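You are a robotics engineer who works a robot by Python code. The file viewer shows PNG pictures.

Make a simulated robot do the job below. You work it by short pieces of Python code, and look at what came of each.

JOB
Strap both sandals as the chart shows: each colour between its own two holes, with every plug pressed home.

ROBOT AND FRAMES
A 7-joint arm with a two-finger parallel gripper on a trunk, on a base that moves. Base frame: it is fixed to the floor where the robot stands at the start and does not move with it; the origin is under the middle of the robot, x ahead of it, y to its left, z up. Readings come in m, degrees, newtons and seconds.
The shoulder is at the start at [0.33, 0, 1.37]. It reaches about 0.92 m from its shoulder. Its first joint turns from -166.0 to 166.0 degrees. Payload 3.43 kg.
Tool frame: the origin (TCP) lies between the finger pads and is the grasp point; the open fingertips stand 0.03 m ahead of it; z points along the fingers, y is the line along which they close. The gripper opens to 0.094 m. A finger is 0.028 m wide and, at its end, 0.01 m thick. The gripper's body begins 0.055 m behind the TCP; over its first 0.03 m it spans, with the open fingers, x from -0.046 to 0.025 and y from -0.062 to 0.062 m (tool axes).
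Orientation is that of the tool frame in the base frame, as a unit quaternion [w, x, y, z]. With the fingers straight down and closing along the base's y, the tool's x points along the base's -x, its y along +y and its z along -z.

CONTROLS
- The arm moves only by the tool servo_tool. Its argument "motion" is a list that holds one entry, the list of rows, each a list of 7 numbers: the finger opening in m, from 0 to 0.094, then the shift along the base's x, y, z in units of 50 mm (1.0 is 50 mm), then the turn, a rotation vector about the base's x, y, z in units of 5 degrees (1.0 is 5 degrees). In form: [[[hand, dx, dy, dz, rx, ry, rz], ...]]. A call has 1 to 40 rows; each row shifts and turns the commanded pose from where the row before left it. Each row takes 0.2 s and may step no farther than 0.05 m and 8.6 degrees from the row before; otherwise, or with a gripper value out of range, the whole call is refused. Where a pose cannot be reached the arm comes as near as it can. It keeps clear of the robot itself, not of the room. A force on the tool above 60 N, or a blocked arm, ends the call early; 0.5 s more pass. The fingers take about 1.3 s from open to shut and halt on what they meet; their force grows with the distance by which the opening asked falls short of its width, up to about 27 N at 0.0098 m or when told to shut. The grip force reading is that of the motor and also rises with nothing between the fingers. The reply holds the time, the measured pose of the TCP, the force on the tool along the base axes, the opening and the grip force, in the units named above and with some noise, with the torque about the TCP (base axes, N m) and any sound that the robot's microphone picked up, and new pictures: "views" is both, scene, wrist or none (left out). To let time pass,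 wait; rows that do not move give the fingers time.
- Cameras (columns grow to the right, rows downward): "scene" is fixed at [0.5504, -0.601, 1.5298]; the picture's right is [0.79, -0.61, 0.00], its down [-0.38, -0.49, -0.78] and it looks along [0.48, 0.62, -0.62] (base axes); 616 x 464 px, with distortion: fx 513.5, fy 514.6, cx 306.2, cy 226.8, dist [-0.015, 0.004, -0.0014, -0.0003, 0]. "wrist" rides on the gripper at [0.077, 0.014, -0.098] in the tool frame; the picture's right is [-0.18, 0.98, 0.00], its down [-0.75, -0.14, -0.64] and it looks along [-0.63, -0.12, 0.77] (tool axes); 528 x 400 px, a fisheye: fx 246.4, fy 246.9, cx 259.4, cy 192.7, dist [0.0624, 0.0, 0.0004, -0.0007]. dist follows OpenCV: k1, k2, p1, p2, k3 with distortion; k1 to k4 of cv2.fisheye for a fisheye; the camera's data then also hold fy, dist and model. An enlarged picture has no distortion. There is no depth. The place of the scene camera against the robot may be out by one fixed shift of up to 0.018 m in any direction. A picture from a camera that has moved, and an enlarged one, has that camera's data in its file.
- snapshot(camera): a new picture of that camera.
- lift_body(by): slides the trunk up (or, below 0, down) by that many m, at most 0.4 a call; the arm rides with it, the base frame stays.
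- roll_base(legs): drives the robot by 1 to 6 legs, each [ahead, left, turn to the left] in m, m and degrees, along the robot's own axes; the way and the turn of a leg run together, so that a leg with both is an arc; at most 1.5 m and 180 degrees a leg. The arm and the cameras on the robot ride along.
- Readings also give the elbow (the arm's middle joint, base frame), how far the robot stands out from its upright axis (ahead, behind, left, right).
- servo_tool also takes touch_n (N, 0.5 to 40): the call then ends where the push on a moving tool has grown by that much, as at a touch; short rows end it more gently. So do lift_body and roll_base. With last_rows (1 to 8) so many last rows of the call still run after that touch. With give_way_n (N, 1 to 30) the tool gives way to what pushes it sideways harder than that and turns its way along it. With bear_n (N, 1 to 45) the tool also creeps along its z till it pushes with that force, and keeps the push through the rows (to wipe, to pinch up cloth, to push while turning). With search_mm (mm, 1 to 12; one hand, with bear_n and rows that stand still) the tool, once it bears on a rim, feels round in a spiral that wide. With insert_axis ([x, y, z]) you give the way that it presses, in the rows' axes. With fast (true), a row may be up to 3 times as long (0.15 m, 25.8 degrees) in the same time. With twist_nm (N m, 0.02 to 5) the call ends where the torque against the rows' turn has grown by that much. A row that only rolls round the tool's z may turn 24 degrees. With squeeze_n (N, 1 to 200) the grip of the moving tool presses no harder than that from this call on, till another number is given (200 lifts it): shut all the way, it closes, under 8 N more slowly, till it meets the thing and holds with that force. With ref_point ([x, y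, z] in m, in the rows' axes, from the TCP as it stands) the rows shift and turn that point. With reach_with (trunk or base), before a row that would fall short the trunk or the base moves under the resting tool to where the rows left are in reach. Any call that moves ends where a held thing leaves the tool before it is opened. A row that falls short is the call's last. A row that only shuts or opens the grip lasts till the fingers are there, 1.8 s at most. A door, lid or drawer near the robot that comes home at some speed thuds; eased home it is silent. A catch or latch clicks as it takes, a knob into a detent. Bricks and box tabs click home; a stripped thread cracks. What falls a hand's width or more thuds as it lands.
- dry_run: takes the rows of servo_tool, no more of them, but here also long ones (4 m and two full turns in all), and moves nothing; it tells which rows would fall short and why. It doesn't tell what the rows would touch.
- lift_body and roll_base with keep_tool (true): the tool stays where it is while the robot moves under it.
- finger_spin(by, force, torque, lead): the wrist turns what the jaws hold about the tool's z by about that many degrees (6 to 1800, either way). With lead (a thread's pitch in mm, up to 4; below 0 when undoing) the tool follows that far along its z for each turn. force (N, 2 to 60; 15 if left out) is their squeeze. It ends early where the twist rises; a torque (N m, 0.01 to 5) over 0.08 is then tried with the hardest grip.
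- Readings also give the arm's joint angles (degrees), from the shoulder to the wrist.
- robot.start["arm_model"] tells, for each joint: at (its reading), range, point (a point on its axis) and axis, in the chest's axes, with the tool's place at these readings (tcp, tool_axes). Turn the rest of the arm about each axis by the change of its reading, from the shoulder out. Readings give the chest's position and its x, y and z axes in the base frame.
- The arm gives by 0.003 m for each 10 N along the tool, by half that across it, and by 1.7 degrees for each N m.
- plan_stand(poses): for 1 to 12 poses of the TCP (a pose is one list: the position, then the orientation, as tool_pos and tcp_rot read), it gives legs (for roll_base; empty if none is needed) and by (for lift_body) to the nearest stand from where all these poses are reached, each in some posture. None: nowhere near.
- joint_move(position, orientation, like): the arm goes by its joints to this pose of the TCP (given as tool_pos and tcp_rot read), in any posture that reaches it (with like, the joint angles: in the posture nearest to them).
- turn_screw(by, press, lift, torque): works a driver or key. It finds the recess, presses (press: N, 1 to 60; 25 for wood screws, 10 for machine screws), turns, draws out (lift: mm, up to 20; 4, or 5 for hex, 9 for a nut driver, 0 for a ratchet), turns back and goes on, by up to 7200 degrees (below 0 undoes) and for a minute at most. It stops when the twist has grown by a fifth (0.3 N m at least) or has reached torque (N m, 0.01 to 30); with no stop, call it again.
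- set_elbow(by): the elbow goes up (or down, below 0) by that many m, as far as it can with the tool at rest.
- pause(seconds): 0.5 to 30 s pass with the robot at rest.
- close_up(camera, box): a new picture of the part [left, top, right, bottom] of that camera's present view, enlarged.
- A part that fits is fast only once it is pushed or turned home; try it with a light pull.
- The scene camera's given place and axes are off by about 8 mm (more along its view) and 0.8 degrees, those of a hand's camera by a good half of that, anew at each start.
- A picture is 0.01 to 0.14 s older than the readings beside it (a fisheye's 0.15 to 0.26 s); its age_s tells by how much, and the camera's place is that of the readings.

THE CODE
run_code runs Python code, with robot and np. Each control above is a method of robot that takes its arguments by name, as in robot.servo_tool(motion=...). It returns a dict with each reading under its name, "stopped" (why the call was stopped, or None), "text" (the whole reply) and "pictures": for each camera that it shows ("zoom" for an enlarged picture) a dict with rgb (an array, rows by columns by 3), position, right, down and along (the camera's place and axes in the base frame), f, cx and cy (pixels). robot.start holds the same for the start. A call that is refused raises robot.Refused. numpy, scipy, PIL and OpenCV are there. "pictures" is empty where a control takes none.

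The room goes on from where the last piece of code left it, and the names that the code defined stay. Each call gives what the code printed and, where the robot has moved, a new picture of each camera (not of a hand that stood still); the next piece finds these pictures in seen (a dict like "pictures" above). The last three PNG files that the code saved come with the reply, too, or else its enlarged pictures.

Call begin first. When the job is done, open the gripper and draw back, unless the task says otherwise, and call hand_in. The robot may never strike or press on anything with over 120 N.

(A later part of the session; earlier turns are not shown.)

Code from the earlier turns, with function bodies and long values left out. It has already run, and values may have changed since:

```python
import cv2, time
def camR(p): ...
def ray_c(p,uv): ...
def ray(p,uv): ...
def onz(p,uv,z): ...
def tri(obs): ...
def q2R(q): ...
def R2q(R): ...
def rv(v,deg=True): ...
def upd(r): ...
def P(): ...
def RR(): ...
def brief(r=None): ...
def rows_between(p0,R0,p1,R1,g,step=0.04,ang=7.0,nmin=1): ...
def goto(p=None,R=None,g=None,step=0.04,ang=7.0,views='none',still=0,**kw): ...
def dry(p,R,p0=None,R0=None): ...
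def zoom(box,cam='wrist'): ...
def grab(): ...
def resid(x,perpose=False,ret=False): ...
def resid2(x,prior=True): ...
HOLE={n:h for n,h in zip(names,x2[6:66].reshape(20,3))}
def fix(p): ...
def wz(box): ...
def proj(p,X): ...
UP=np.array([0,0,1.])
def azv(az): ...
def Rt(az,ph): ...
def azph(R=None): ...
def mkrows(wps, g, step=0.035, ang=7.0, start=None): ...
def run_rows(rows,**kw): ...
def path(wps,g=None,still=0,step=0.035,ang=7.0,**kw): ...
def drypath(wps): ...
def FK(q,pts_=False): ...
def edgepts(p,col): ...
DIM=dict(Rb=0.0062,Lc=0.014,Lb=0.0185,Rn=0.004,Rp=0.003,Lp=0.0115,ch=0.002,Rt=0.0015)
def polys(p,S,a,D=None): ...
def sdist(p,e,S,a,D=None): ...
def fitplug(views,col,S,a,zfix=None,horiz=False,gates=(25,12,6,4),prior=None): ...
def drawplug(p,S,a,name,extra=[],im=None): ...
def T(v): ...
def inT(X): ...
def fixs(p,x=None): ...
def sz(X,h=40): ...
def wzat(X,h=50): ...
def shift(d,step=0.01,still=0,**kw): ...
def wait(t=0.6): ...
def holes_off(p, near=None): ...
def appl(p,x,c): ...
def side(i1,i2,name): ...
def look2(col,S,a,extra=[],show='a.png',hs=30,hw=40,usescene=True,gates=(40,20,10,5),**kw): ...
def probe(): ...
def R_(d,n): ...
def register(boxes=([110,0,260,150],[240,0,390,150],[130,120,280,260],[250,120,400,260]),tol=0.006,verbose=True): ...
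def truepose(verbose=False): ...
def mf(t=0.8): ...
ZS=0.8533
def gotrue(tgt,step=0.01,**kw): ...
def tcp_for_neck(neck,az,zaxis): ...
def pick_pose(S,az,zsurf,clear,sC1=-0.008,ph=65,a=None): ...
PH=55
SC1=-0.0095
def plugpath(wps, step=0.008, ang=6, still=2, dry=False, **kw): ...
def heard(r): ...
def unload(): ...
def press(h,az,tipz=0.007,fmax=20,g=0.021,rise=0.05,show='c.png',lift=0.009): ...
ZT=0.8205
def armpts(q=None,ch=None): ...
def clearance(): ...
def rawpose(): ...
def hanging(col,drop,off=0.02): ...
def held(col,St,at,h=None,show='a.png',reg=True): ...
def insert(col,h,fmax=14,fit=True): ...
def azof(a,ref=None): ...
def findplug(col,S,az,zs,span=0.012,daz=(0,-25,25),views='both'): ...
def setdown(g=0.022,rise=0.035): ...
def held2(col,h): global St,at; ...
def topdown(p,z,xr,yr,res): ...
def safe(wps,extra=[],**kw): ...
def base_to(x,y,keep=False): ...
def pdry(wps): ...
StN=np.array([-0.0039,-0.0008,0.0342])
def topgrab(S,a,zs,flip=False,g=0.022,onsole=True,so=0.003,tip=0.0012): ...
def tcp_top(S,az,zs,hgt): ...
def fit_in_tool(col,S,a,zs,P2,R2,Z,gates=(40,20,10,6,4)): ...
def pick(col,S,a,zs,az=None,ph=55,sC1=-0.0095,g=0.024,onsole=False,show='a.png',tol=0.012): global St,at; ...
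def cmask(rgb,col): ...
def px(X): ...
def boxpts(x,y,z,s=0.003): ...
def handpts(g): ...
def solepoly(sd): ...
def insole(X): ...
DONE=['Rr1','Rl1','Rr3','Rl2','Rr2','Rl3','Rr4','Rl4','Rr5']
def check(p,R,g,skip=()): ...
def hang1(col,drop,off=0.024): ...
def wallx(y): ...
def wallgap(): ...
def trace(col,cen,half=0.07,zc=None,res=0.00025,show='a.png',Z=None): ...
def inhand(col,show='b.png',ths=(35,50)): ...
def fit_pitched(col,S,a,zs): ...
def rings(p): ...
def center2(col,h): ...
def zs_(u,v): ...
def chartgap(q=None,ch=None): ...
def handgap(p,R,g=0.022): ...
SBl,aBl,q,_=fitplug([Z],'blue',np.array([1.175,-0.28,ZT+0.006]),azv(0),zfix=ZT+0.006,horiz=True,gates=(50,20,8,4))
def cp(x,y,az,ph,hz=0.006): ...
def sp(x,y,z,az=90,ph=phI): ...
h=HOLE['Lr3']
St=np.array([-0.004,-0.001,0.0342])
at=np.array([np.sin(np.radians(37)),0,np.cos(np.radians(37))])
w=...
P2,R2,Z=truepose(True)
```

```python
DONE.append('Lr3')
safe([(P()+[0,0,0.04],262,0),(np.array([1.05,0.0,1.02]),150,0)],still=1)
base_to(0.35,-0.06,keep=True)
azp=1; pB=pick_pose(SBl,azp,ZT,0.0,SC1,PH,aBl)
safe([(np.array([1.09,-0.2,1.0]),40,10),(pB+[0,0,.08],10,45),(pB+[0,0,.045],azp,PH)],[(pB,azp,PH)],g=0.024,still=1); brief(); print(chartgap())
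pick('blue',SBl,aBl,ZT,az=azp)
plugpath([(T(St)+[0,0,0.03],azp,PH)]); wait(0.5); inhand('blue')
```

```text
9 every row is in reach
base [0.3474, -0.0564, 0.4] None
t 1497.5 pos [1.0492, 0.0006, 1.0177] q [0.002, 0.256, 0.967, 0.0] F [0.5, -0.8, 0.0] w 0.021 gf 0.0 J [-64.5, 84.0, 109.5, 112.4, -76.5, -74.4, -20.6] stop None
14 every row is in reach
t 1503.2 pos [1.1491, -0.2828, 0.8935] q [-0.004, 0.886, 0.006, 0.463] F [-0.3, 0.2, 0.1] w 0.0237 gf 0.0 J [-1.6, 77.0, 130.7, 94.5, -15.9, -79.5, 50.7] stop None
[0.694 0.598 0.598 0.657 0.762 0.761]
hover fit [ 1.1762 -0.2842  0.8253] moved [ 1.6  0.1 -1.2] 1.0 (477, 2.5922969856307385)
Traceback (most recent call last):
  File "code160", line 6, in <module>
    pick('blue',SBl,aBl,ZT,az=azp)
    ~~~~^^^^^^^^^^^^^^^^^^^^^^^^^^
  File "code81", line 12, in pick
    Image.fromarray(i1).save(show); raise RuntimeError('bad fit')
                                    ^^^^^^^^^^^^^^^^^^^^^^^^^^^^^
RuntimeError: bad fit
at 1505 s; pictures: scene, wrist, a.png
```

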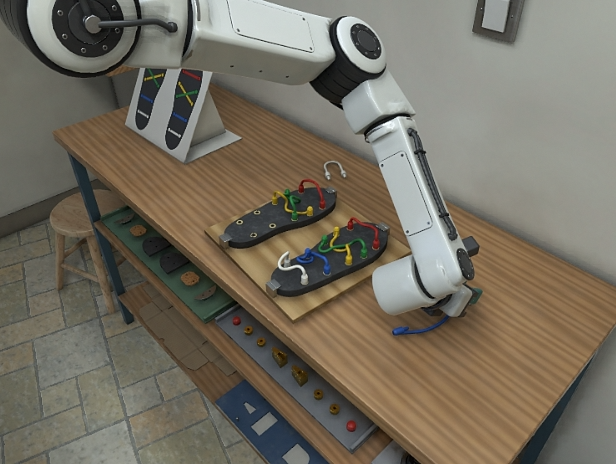

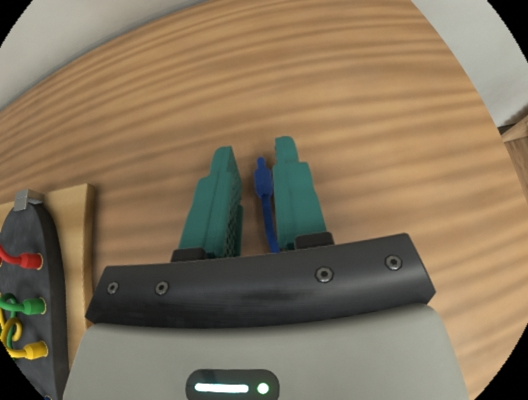

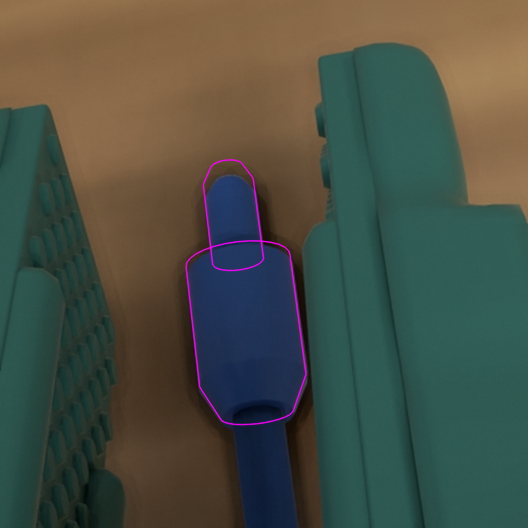

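```python
Z=wzat(SBl,40); res=[]
for tl in (-20,-10,0,10,20):
    a0=azv(1)*np.cos(np.radians(tl))+UP*np.sin(np.radians(tl))
    S1,a1,q,_=fitplug([Z],'blue',np.array([1.1762,-0.2842,ZT+0.005]),a0,gates=(30,12,6,4),prior=lambda S,a:np.ones(30)*(S[2]-ZT-0.005-max(a[2],0)*0.0135)*1000)
    res.append((q[1],S1,a1)); print(tl,S1,round(np.degrees(np.arcsin(a1[2])),1),round(azof(a1,0),1),q)
_,S1,a1=min(res,key=lambda t:t[0]); side(Z['rgb'],drawplug(Z,S1,a1,None),'a.png')
```

```text
-20 [ 1.1783 -0.2834  0.8169] -6.4 1.6 (568, 0.9190312777818684)
-10 [ 1.1783 -0.2834  0.817 ] -6.3 1.6 (571, 0.9484649202379882)
0 [ 1.1786 -0.2836  0.8193] 15.1 -0.5 (576, 1.4269857831696589)
10 [ 1.1786 -0.2836  0.8193] 15.1 -0.5 (575, 1.418182935881397)
20 [ 1.1786 -0.2836  0.8193] 15.0 -0.5 (577, 1.4466718377909922)
at 1505 s; pictures: a.png
```

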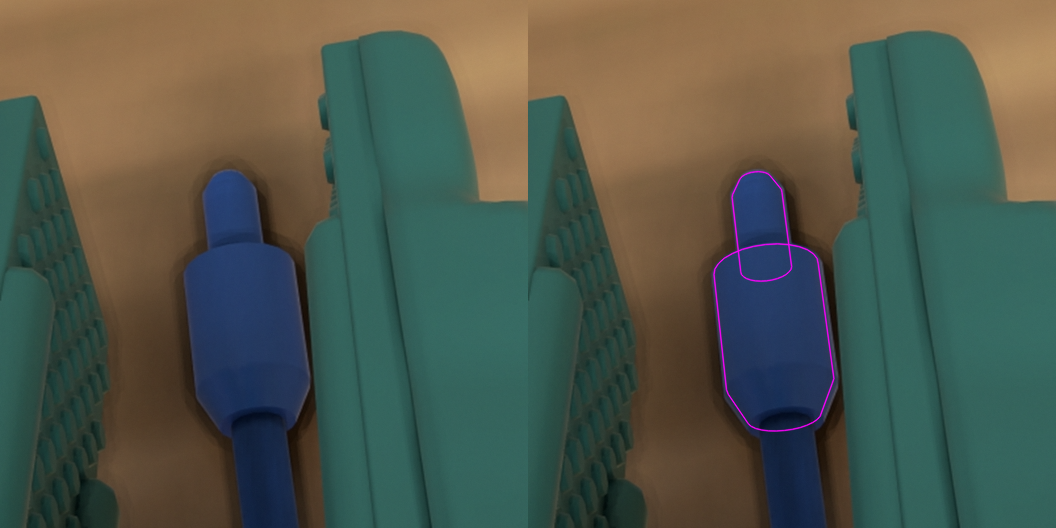

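```python
print(DIM)
m=cmask(Z['rgb'],'blue'); im=np.clip(Z['rgb'].astype(float)*1.8,0,255).astype(np.uint8); Zb=dict(Z); Zb['rgb']=im
outs=[]
for tl in (0,-15):
    a0=azv(1)*np.cos(np.radians(tl))+UP*np.sin(np.radians(tl))
    S1,a1,q,_=fitplug([Zb],'blue',np.array([1.1762,-0.2842,ZT+0.005]),a0,gates=(30,12,6,4),zfix=ZT+0.005,prior=lambda S,a:np.ones(100)*(a[2]-a0[2])*200)
    print(tl,S1,a1,q); outs.append(drawplug(Zb,S1,a1,None))
side(outs[0],outs[1],'a.png'); side(np.dstack([m*255 if m.max()==1 else m]*3).astype(np.uint8),im,'b.png')
```

```text
{'Rb': np.float64(0.005887664333823471), 'Lc': np.float64(0.014111000046733001), 'Lb': np.float64(0.01799875862083528), 'Rn': np.float64(0.004016975424528962), 'Rp': np.float64(0.0028763281148625496), 'Lp': np.float64(0.011577308522596353), 'ch': np.float64(0.0019676154571260916), 'Rt': np.float64(0.0018565471860251866)}
0 [ 1.1756 -0.2843  0.8254] [0.9999 0.0144 0.0002] (458, 2.7971380318705688)
-15 [ 1.1753 -0.2843  0.8255] [ 0.9651  0.0418 -0.2585] (428, 2.6613165633174733)
at 1505 s; pictures: a.png, b.png
```

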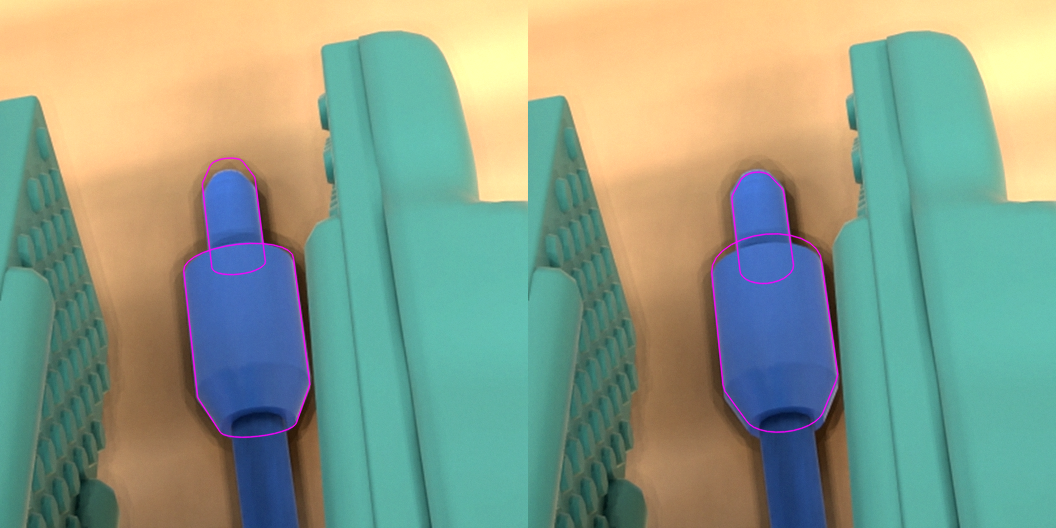

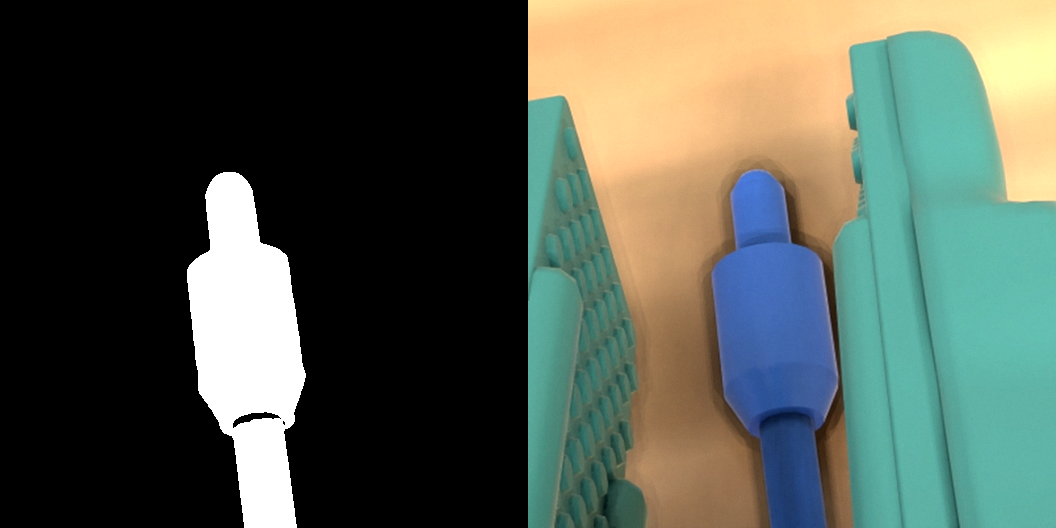

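```python
Lp0=DIM['Lp']; DIM['Lp']=0.0102
try:
    pick('blue',np.array([1.1757,-0.2843,ZT+0.006]),azv(1),ZT,az=1,ph=48)
finally:
    DIM['Lp']=Lp0
at=np.array([np.sin(np.radians(34)),0,np.cos(np.radians(34))])
plugpath([(T(St)+[0,0,0.03],azp,48)]); wait(0.5); inhand('blue',ths=(25,35,45))
```

```text
hover fit [ 1.1745 -0.2842  0.8252] moved [-1.2  0.1 -1.3] 0.7 (610, 2.4663492681459678)
Traceback (most recent call last):
  File "code163", line 3, in <module>
    pick('blue',np.array([1.1757,-0.2843,ZT+0.006]),azv(1),ZT,az=1,ph=48)
    ~~~~^^^^^^^^^^^^^^^^^^^^^^^^^^^^^^^^^^^^^^^^^^^^^^^^^^^^^^^^^^^^^^^^^
  File "code81", line 12, in pick
    Image.fromarray(i1).save(show); raise RuntimeError('bad fit')
                                    ^^^^^^^^^^^^^^^^^^^^^^^^^^^^^
RuntimeError: bad fit
at 1506 s; pictures: scene, wrist, a.png
```

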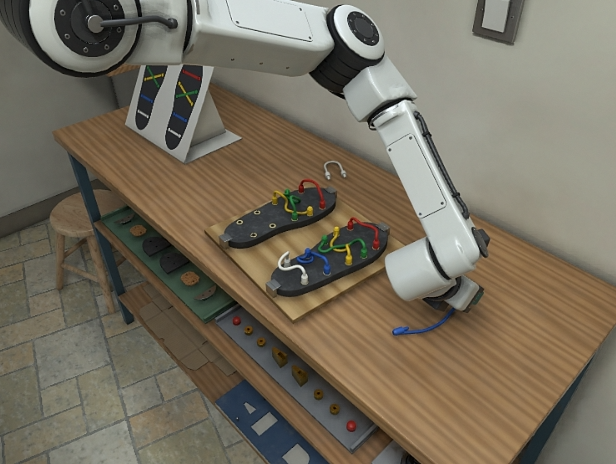

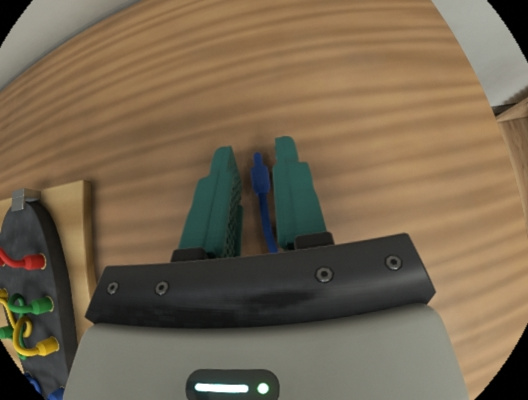

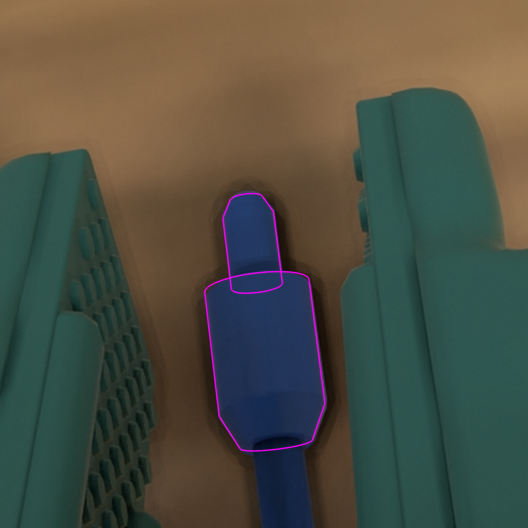

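```python
cmask0=cmask; DIL=[0]
def cmask(rgb,col):
    m=cmask0(rgb,col)
    if DIL[0] and col!='finger': m=cv2.dilate(m,cv2.getStructuringElement(cv2.MORPH_ELLIPSE,(2*DIL[0]+1,)*2))
    return m
DIM['Lp']=0.0108; DIL[0]=2
try:
    pick('blue',np.array([1.1745,-0.2842,ZT+0.006]),azv(1),ZT,az=1,ph=49)
    DIM['Lp']=Lp0
    at=np.array([np.sin(np.radians(34)),0,np.cos(np.radians(34))])
    plugpath([(T(St)+[0,0,0.03],azp,49)]); wait(0.5); inhand('blue',ths=(25,35,45))
finally:
    DIM['Lp']=Lp0; DIL[0]=0
```

```text
hover fit [ 1.1759 -0.2835  0.8253] moved [ 1.4  0.7 -1.2] 1.2 (538, 0.9593409568928162)
STOPPED stopped in row 8: the force on the tool changed by as much as was asked; the commanded pose now lies on the row's line, as far along as the tool got
touch True C1 height 0.1 s(C1) -9.8 lateral 1.1 yaw 0.2 (433, 1.2842866332076364)
grip 0.0105 [-0.0032 -0.0008  0.0336] [0.6472 0.     0.7623]
in hand [-0.0044 -0.0004  0.0343] 31.9 (434, 2.1191640740993933)
in hand [-0.0044 -0.0004  0.0343] 31.9 (434, 2.1191628447000443)
in hand [-0.0044 -0.0004  0.0343] 31.9 (434, 2.1191641583166634)
at 1518 s; pictures: scene, wrist, a.png, b.png
```

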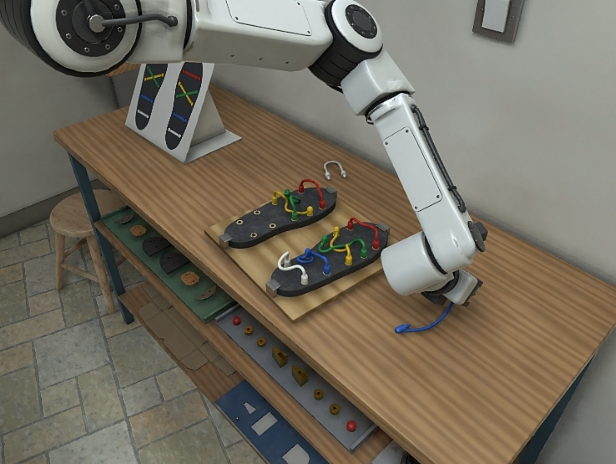

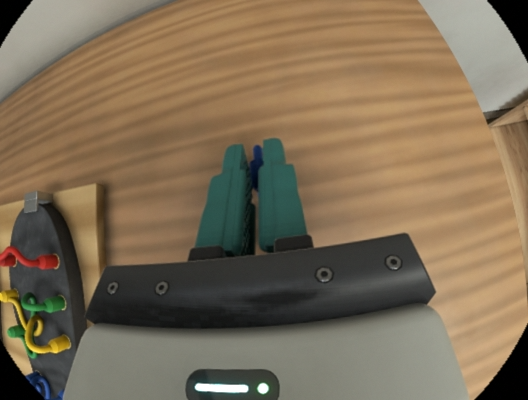

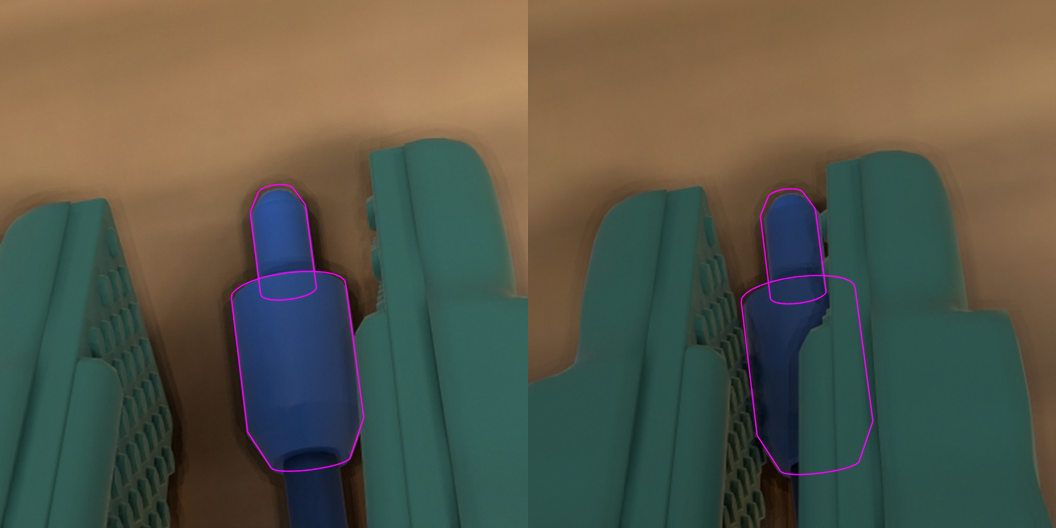

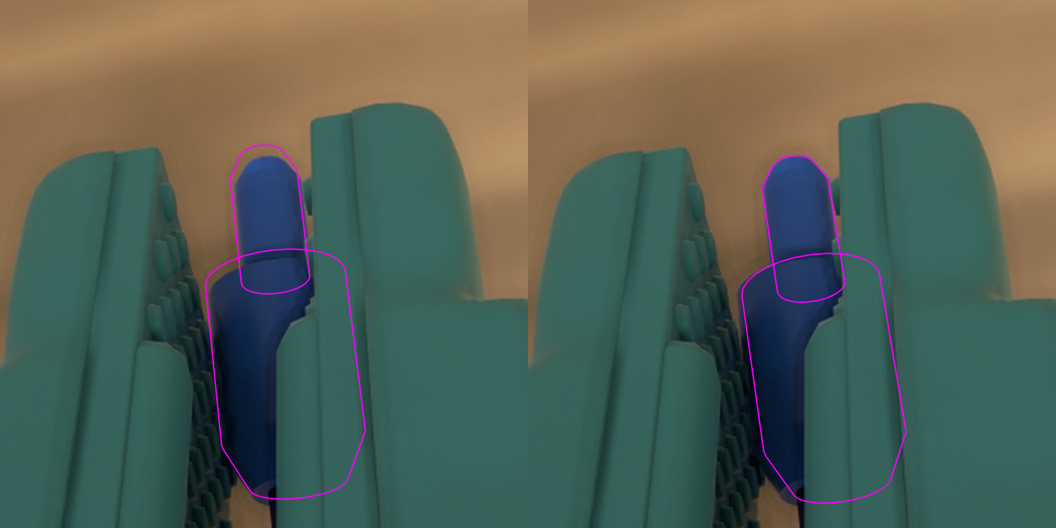

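```python
St=np.array([-0.0044,-0.0006,0.0343]); at=np.array([np.sin(np.radians(35)),0,np.cos(np.radians(35))]); phI=-35; h=HOLE['Ll4']
w=[(np.array([1.13,-0.28,ZT+0.12]),5,40),(np.array([1.08,-0.26,ZT+0.24]),20,10),(np.array([1.0,-0.05,ZS+0.225]),60,-20),(np.array([0.935,0.125,ZS+0.21]),90,phI)]
pdry(w+[sp(0.925,0.125,0.13,90,phI),(h+[0,0,0.02],90,phI),(h,90,phI)]); plugpath(w,step=0.018); wait(2.0); print(chartgap()); brief()
Sh,ah=hanging('blue',0.13,0.02)
```

```text
17 every row is in reach
[0.705 0.562 0.459 0.346 0.346 0.35 ]
t 1528.6 pos [0.9371, 0.1474, 1.0883] q [0.212, 0.674, 0.675, -0.212] F [0.2, 0.8, -1.2] w 0.0105 gf 27.0 J [-107.8, 72.4, 99.8, 107.2, -105.1, -86.2, 91.2] stop None
hang offset [  -0.8  -25.1 -117.5] [ 0.0018 -0.0397 -0.9992] (385, 1.7443939126860162)
at 1529 s; pictures: scene, wrist, a.png
```

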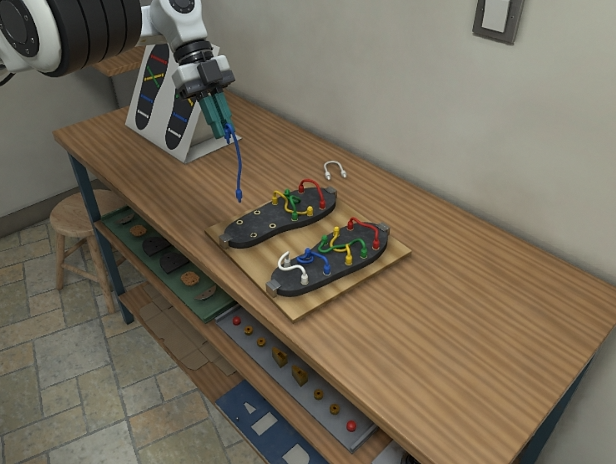

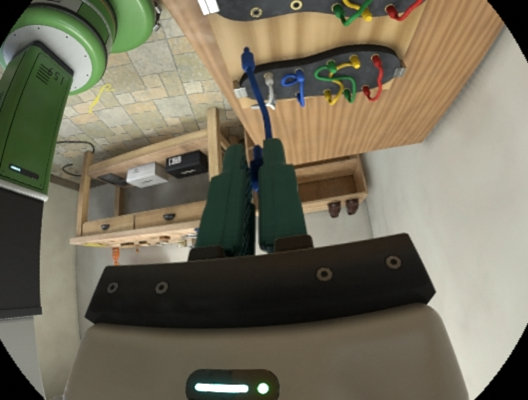

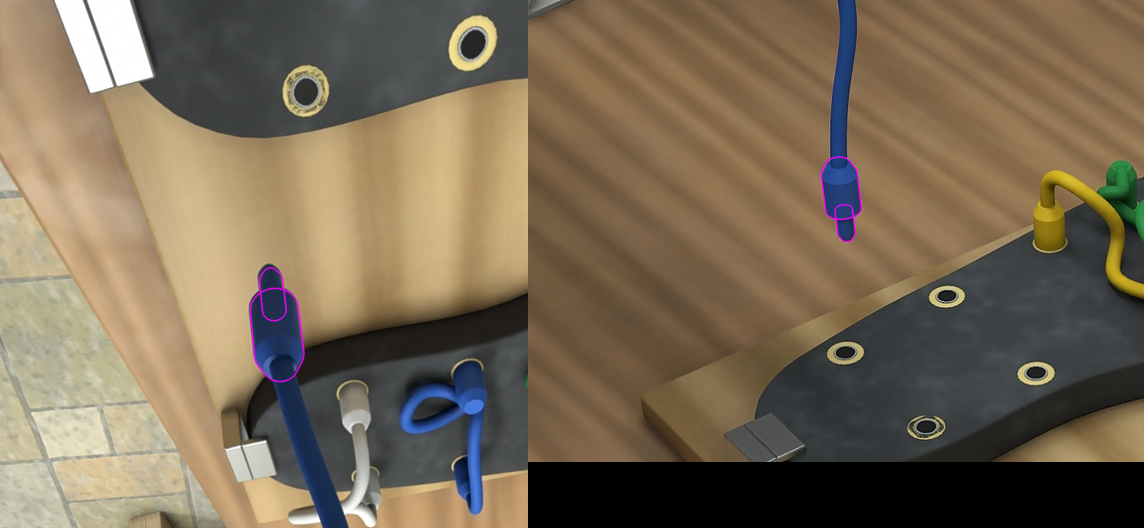

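```python
def sp(x,y,z,az=90,ph=None): return (np.array([x,y,ZS+z]),az,phI if ph is None else ph)
plugpath([sp(0.922,0.137,0.16)],step=0.008); plugpath([sp(0.922,0.137,0.138)],step=0.004); wait(1.5)
plugpath([sp(0.926,0.137,0.1295),sp(0.947,0.137,0.124),sp(0.972,0.137,0.114),sp(0.997,0.138,0.098),sp(1.012,0.14,0.08)],step=0.004); wait(0.7)
i1=sz(np.array([0.975,0.12,ZS+0.03]),50)['rgb']
plugpath([sp(1.008,0.142,0.05),(h+[0,0,0.026],90,phI)],step=0.004); wait(0.7); print(chartgap())
side(i1,sz(np.array([0.975,0.12,ZS+0.02]),45)['rgb'],'b.png')
s2,a2,q=held2('blue',h)
```

```text
[0.683 0.482 0.373 0.227 0.227 0.249]
reg ['Ll4', 'Ll5'] [-0.01  0.04  0.02  0.33 -0.93  0.9 ] rms 0.013
reg ['Ll4', 'Ll5'] [-0.01  0.03  0.02  0.33 -1.03  0.87] rms 0.015
St [-0.0044 -0.0006  0.0343] -> [-0.0041 -0.0006  0.0333] at [0.5736 0.     0.8192] -> [ 0.5294 -0.0035  0.8485] (463, 1.6846122967878543) tip [ 2.6 -0.8 14.2] [-0.0024 -0.0472 -0.9989]
at 1546 s; pictures: scene, wrist, b.png, a.png
```

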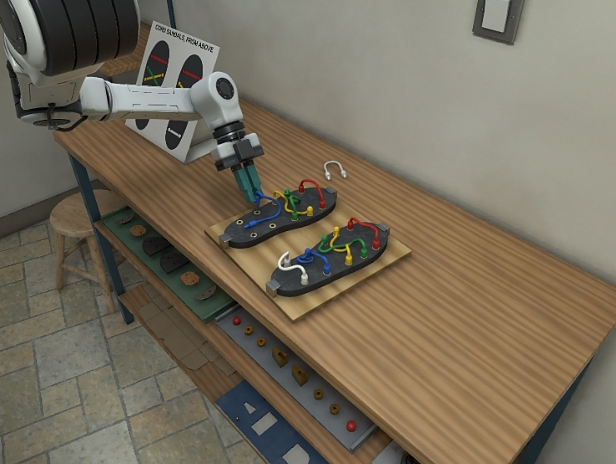

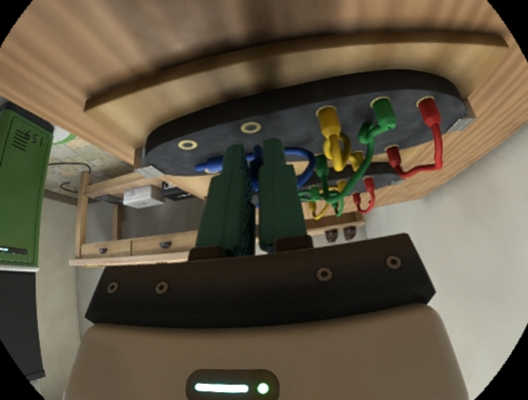

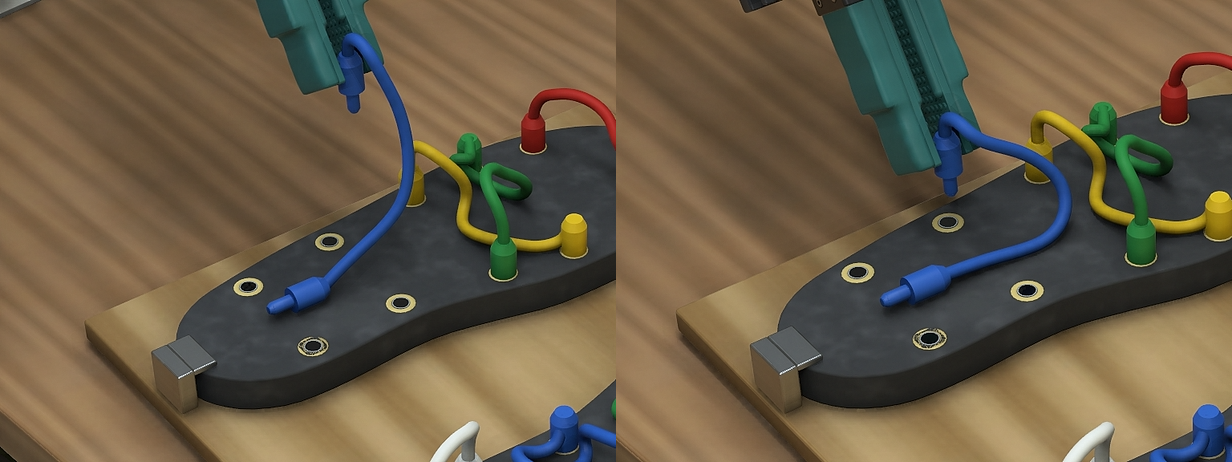

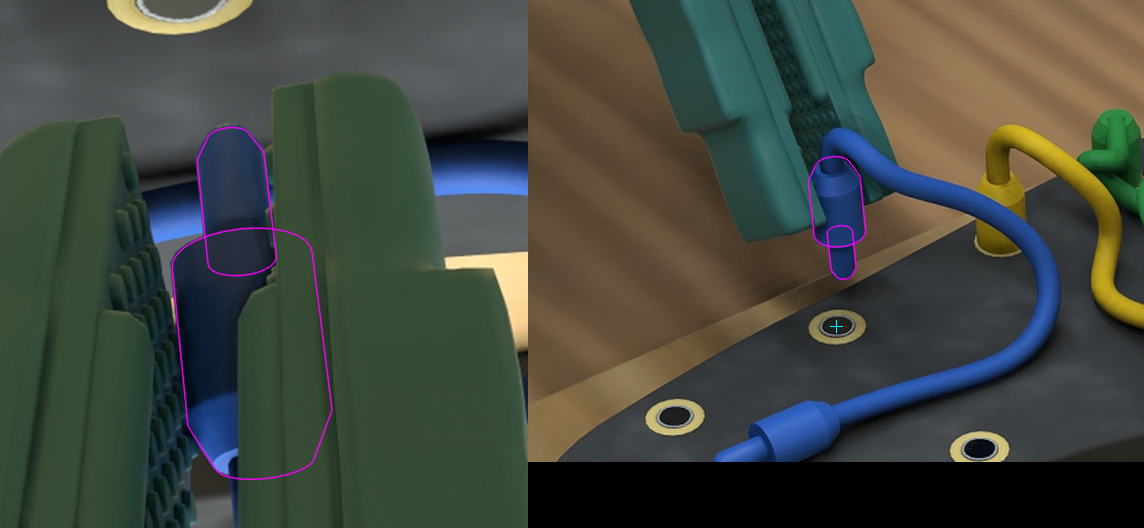

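```python
St=np.array([-0.0041,-0.0006,0.0334]); at=np.array([np.sin(np.radians(32.5)),0,np.cos(np.radians(32.5))]); phI=-32.5
plugpath([(h+[0,0,0.02],90,phI)],step=0.003); wait(0.5)
hd=insert('blue',h,fit=False,fmax=6.5)
press(h,90,tipz=0.011,fmax=16.5,rise=0.07); brief(); print(chartgap())
```

```text
tip [ 1.7 -1.4  9.9] rings 2
tip [-0.4 -0.2  3.1] rings 1
insert (F,depth) [(-0.5, 0.2), (2.3, 2.4), (4.0, 3.0), (3.4, 5.2), (7.5, 6.0)] [] F [ 1.21 -1.3   7.51]
!! heard: snap
press w 0.0102 (F,travel) [(6.7, -0.5), (10.0, 0.0), (9.1, 3.5), (8.6, 5.7), (11.4, 6.1), (19.2, 5.5)] ['heard: snap'] tips at 6.5
t 1578.0 pos [0.9968, 0.1451, 0.9594] q [0.0, 0.707, 0.707, 0.003] F [-0.6, 0.6, 0.3] w 0.0212 gf 0.1 J [-89.8, 73.6, 110.0, 107.6, -67.4, -76.8, 67.1] stop None
[0.681 0.479 0.392 0.368 0.362 0.336]
at 1578 s; pictures: scene, wrist, a.png, b.png, c.png
```

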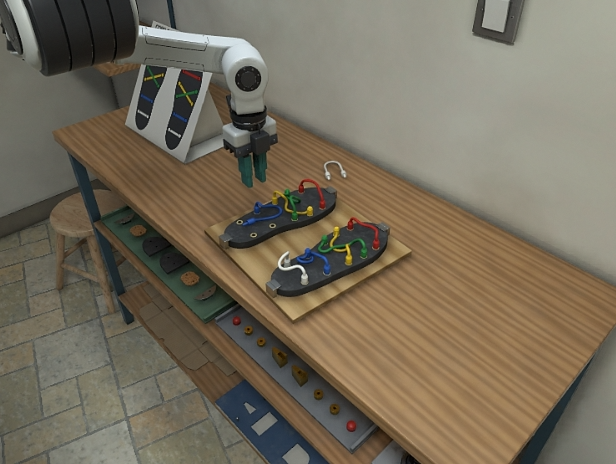

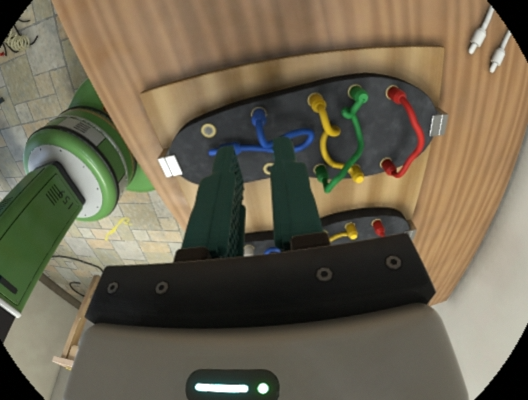

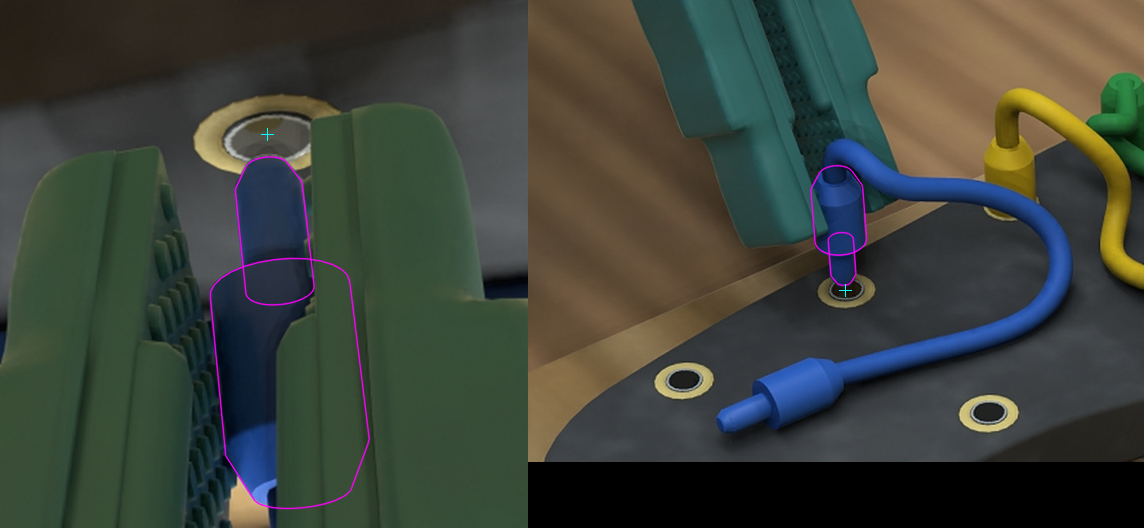

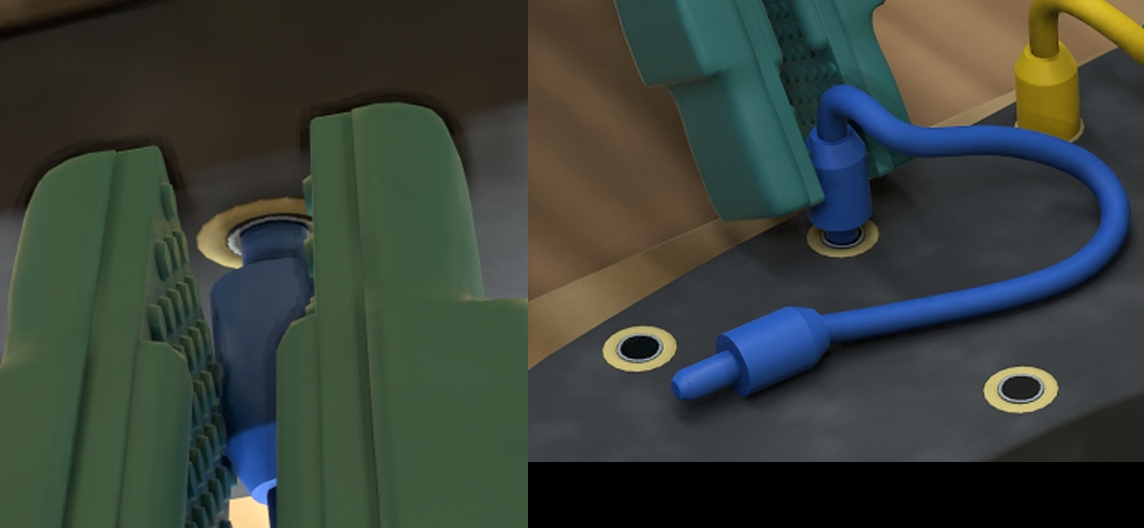

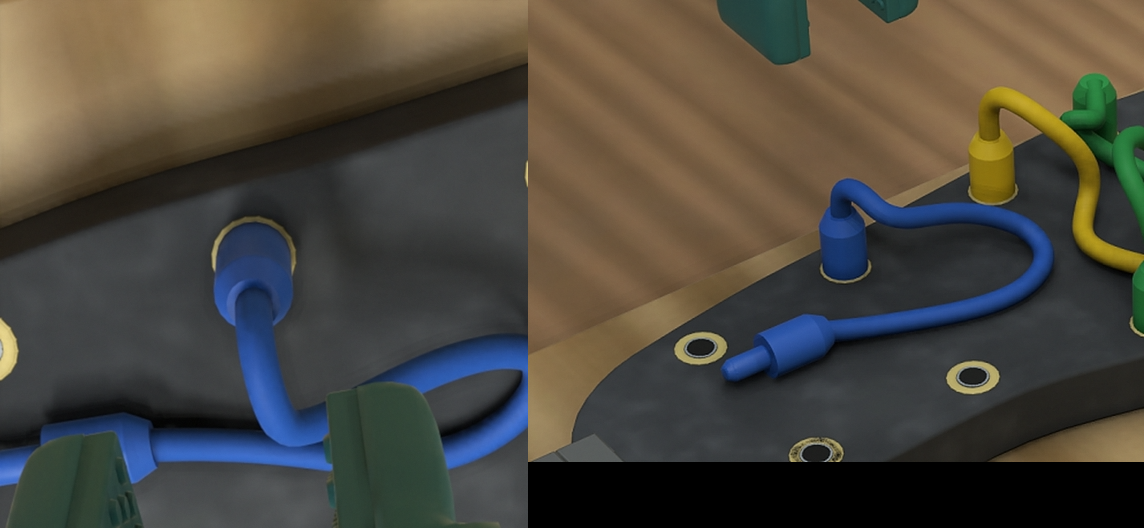

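```python
DONE.append('Ll4')
safe([(np.array([0.98,0.12,0.97]),180,0)],g=0.035,still=1)
base_to(0.37,0.06,keep=True); print(chartgap())
safe([(np.array([0.96,0.112,0.93]),180,0)],g=0.035,still=2); wait(0.5)
SB,aB=findplug('blue',[0.953,0.112,ZS],178,ZS)
az=azof(aB); pB=pick_pose(SB,az,ZS,0.0,SC1,PH,aB); check(pB,Rt(az,PH),0.024); h=HOLE['Lr4']
for azi in (266,250): check(h+[0,0,0.004]-Rt(azi,-36)@StN,Rt(azi,-36),0.011)
d=drypath([(pB+[0,0,.07],az,20),(pB+[0,0,.05],az,PH),(pB,az,PH),(pB+[0,0,.05],az,PH),(h+[-0.02,0,0.06]-Rt(220,0)@StN,220,0),(h+[0,0,0.022]-Rt(262,-35)@StN,262,-35),(h-Rt(262,-35)@StN,262,-35)])
```

```text
7 every row is in reach
base [0.3774, 0.0569, 0.5] None
t 1583.8 pos [0.9808, 0.1197, 0.9715] q [0.001, 0.0, 1.0, -0.005] F [0.7, -0.4, 0.5] w 0.0351 gf 0.0 J [-90.2, 51.7, 104.9, 125.9, -51.0, -101.2, -36.4] stop None
[0.591 0.384 0.33  0.33  0.393 0.367]
1 every row is in reach
plug [0.9587 0.1183 0.8594] 178.8 (680, 0.838634639606069)
fingers: sole 0 plug 0 Ll4 | body: sole 39 plug 21 Ll3 | box: sole 31 plug 17 Ll2 | wrist: sole 59 plug 42 Lr2 | cam: sole 138 plug 120 Ll3
fingers: sole -1 plug 25 Lr3 | body: sole 81 plug 47 Rl3 | box: sole 999 plug 91 Lr3 | wrist: sole 95 plug 77 Rl4 | cam: sole 42 plug 32 Rl5
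fingers: sole -3 plug 29 Lr3 | body: sole 71 plug 45 Rl3 | box: sole 999 plug 97 Lr3 | wrist: sole 95 plug 77 Rl5 | cam: sole 42 plug 28 Rl5
17 every row is in reach
at 1586 s; pictures: scene, wrist, a.png
```

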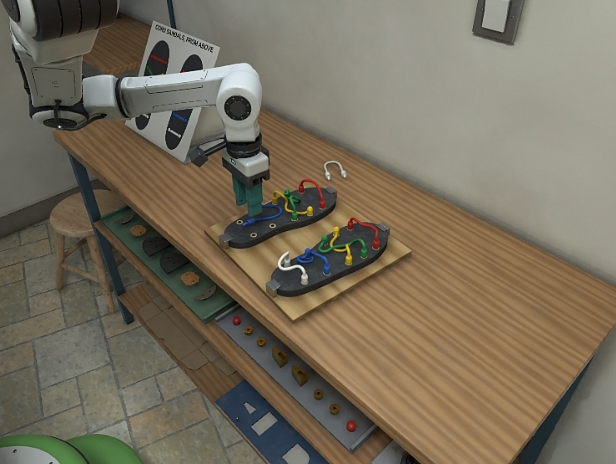

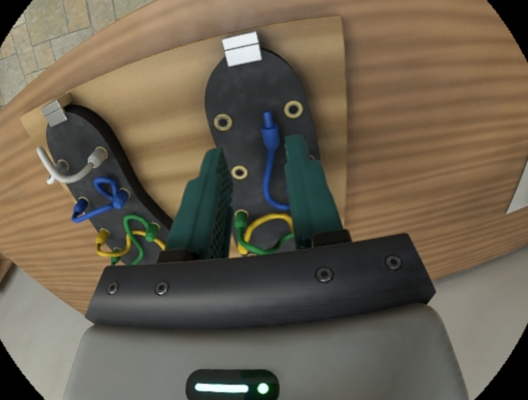

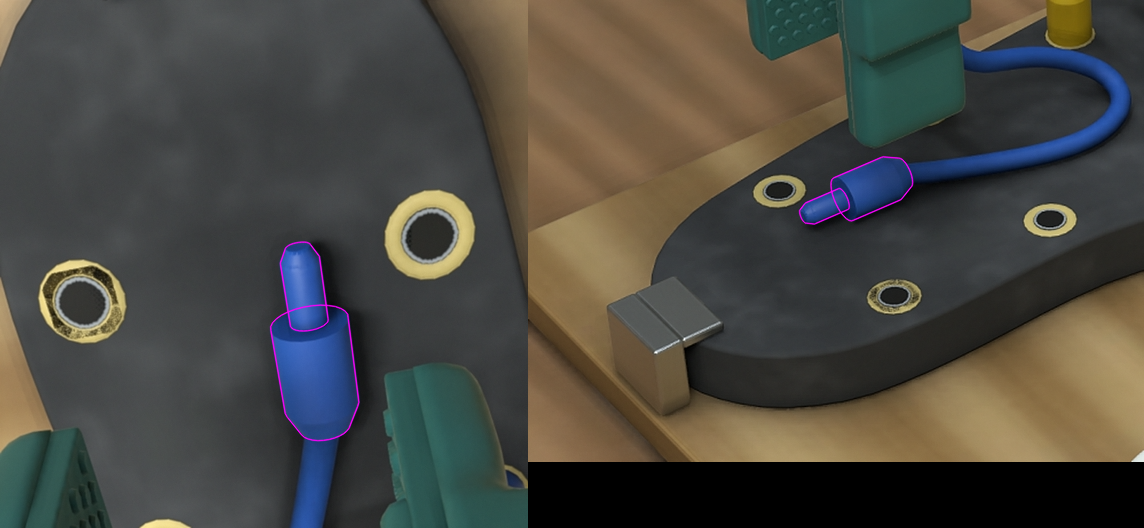

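```python
topgrab(SB,aB,ZS,g=0.022)
off=(P()-tcp_top(SB,azof(aB),ZS,0))*[1,1,0]; Sk=np.array([0.943,0.107,ZS+0.006])
path([(P()+[0,0,0.003],az,0),(tcp_top(Sk,173,ZS,0.003)+off,173,0)],step=0.004,ang=5,still=1); setdown(g=0.022,rise=0.04)
SB,aB=findplug('blue',Sk,173,ZS)
az=azof(aB); pB=pick_pose(SB,az,ZS,0.0,SC1,53,aB); check(pB,Rt(az,53),0.024)
```

```text
top grip 0.0106
STOPPED stopped in row 4: the force on the tool changed by as much as was asked; the commanded pose now lies on the row's line, as far along as the tool got
plug [0.9485 0.1183 0.8593] 157.8 (377, 1.3875318669132977)
fingers: sole 0 plug 9 Ll4 | body: sole 42 plug 24 Ll3 | box: sole 35 plug 17 Lr3 | wrist: sole 63 plug 46 Lr2 | cam: sole 140 plug 126 Ll4
at 1600 s; pictures: scene, wrist, a.png
```

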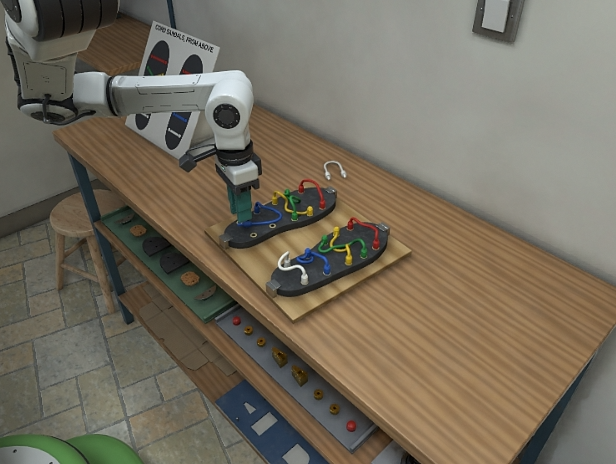

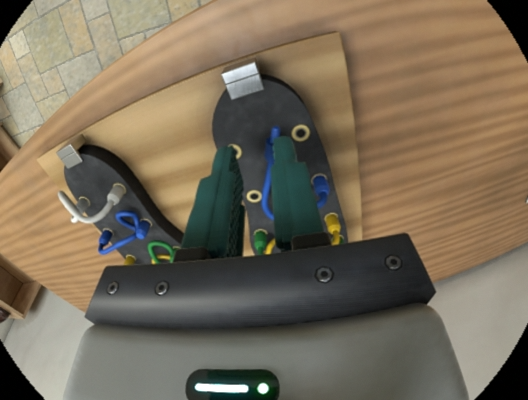

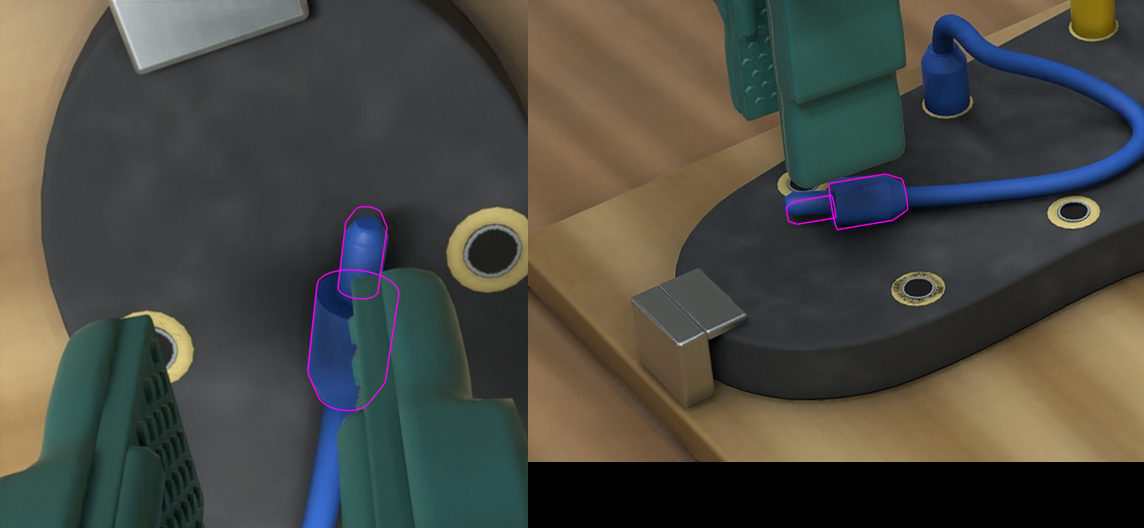

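```python
path([(np.array([0.955,0.114,0.925]),160,0)],g=0.04,still=2,step=0.012); wait(0.5)
x,c=register(verbose=True); Z=appl(wzat(SB,45),x,c); Zs=sz(SB,22)
S1,a1,q,_=fitplug([Z,Zs],'blue',SB,aB,gates=(25,12,6,4)); print(S1,S1[2]-ZS,azof(a1),np.degrees(np.arcsin(a1[2])),q)
side(drawplug(Z,S1,a1,None),drawplug(Zs,S1,a1,None),'a.png')
```

```text
reg ['Ll5', 'Lr4', 'Lr5'] [0.04 0.   0.02 1.09 0.49 0.12] rms 0.058
[0.949  0.1209 0.8597] 0.006363127034759275 157.8082915092184 -0.057256306211402146 (901, 0.9309153316364862)
at 1602 s; pictures: scene, wrist, a.png
```

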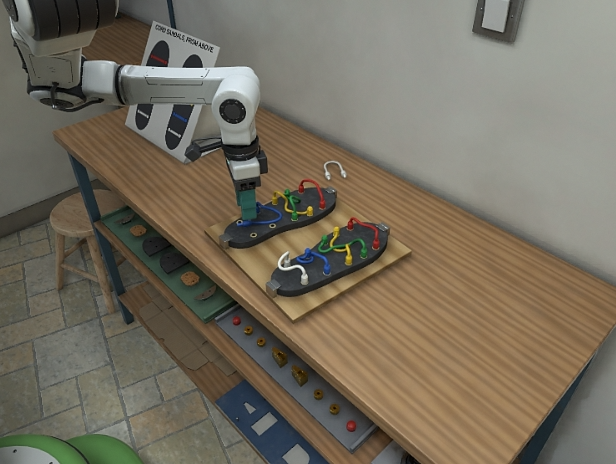

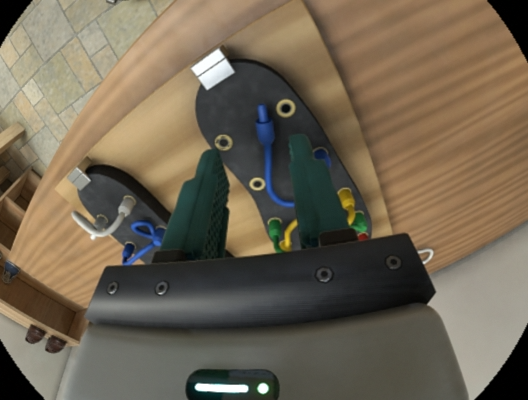

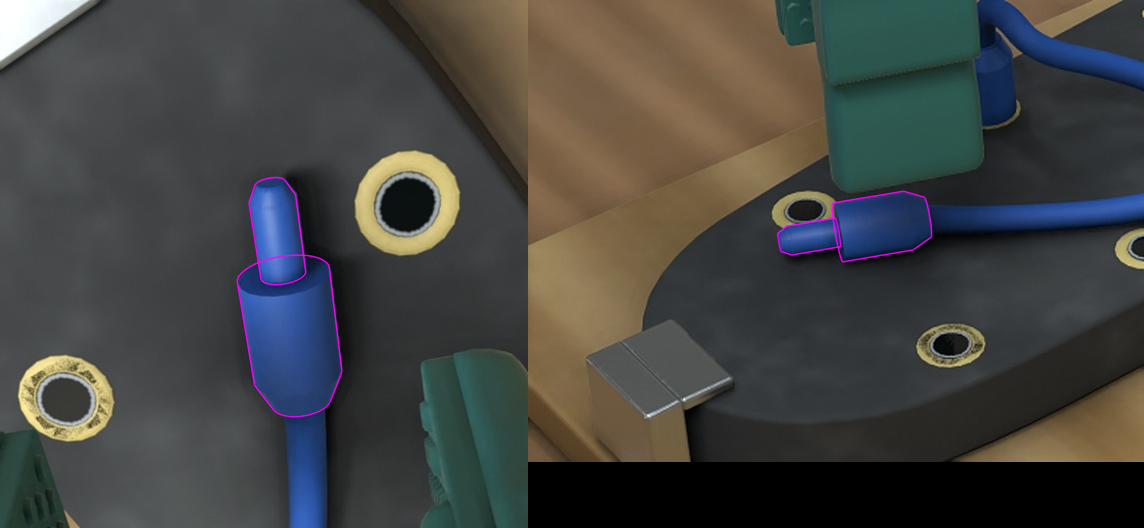

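```python
SB=S1.copy(); aB=azv(157.8); az=157
pB=pick_pose(SB,az,ZS,0.0,SC1,53,aB); check(pB,Rt(az,53),0.024)
safe([(pB+[0,0,.06],az,20),(pB+[0,0,.045],az,53)],[(pB,az,53),(pB+[0,0,.05],az,53),(h+[-0.02,0,0.06]-Rt(220,0)@StN,220,0),(h+[0,0,0.022]-Rt(262,-36)@StN,262,-36),(h-Rt(262,-36)@StN,262,-36)],g=0.024,still=1); print(chartgap())
pick('blue',SB,aB,ZS,az=az,ph=53); print(chartgap())
plugpath([(T(St)+[0.003,0,0.03],az,53)]); wait(0.5); inhand('blue')
```

```text
fingers: sole 0 plug 7 Ll4 | body: sole 42 plug 24 Ll3 | box: sole 35 plug 17 Lr3 | wrist: sole 63 plug 46 Lr2 | cam: sole 140 plug 126 Ll3
18 every row is in reach
[0.564 0.304 0.276 0.276 0.415 0.37 ]
hover fit [0.9492 0.1256 0.8581] moved [ 0.3  4.7 -1.6] 157.4 (397, 0.754938061844374)
STOPPED stopped in row 8: the force on the tool changed by as much as was asked; the commanded pose now lies on the row's line, as far along as the tool got
touch True C1 height 0.5 s(C1) -8.8 lateral 1.6 yaw 0.7 (508, 1.143257094821071)
grip 0.0103 [-0.004  -0.0008  0.0335] [0.6046 0.     0.7966]
[0.564 0.307 0.275 0.275 0.407 0.36 ]
in hand [-0.0047 -0.0006  0.0351] 38.2 (403, 1.0936167558066832)
in hand [-0.0047 -0.0006  0.0351] 38.2 (403, 1.0936167234755163)
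at 1617 s; pictures: scene, wrist, a.png, b.png
```

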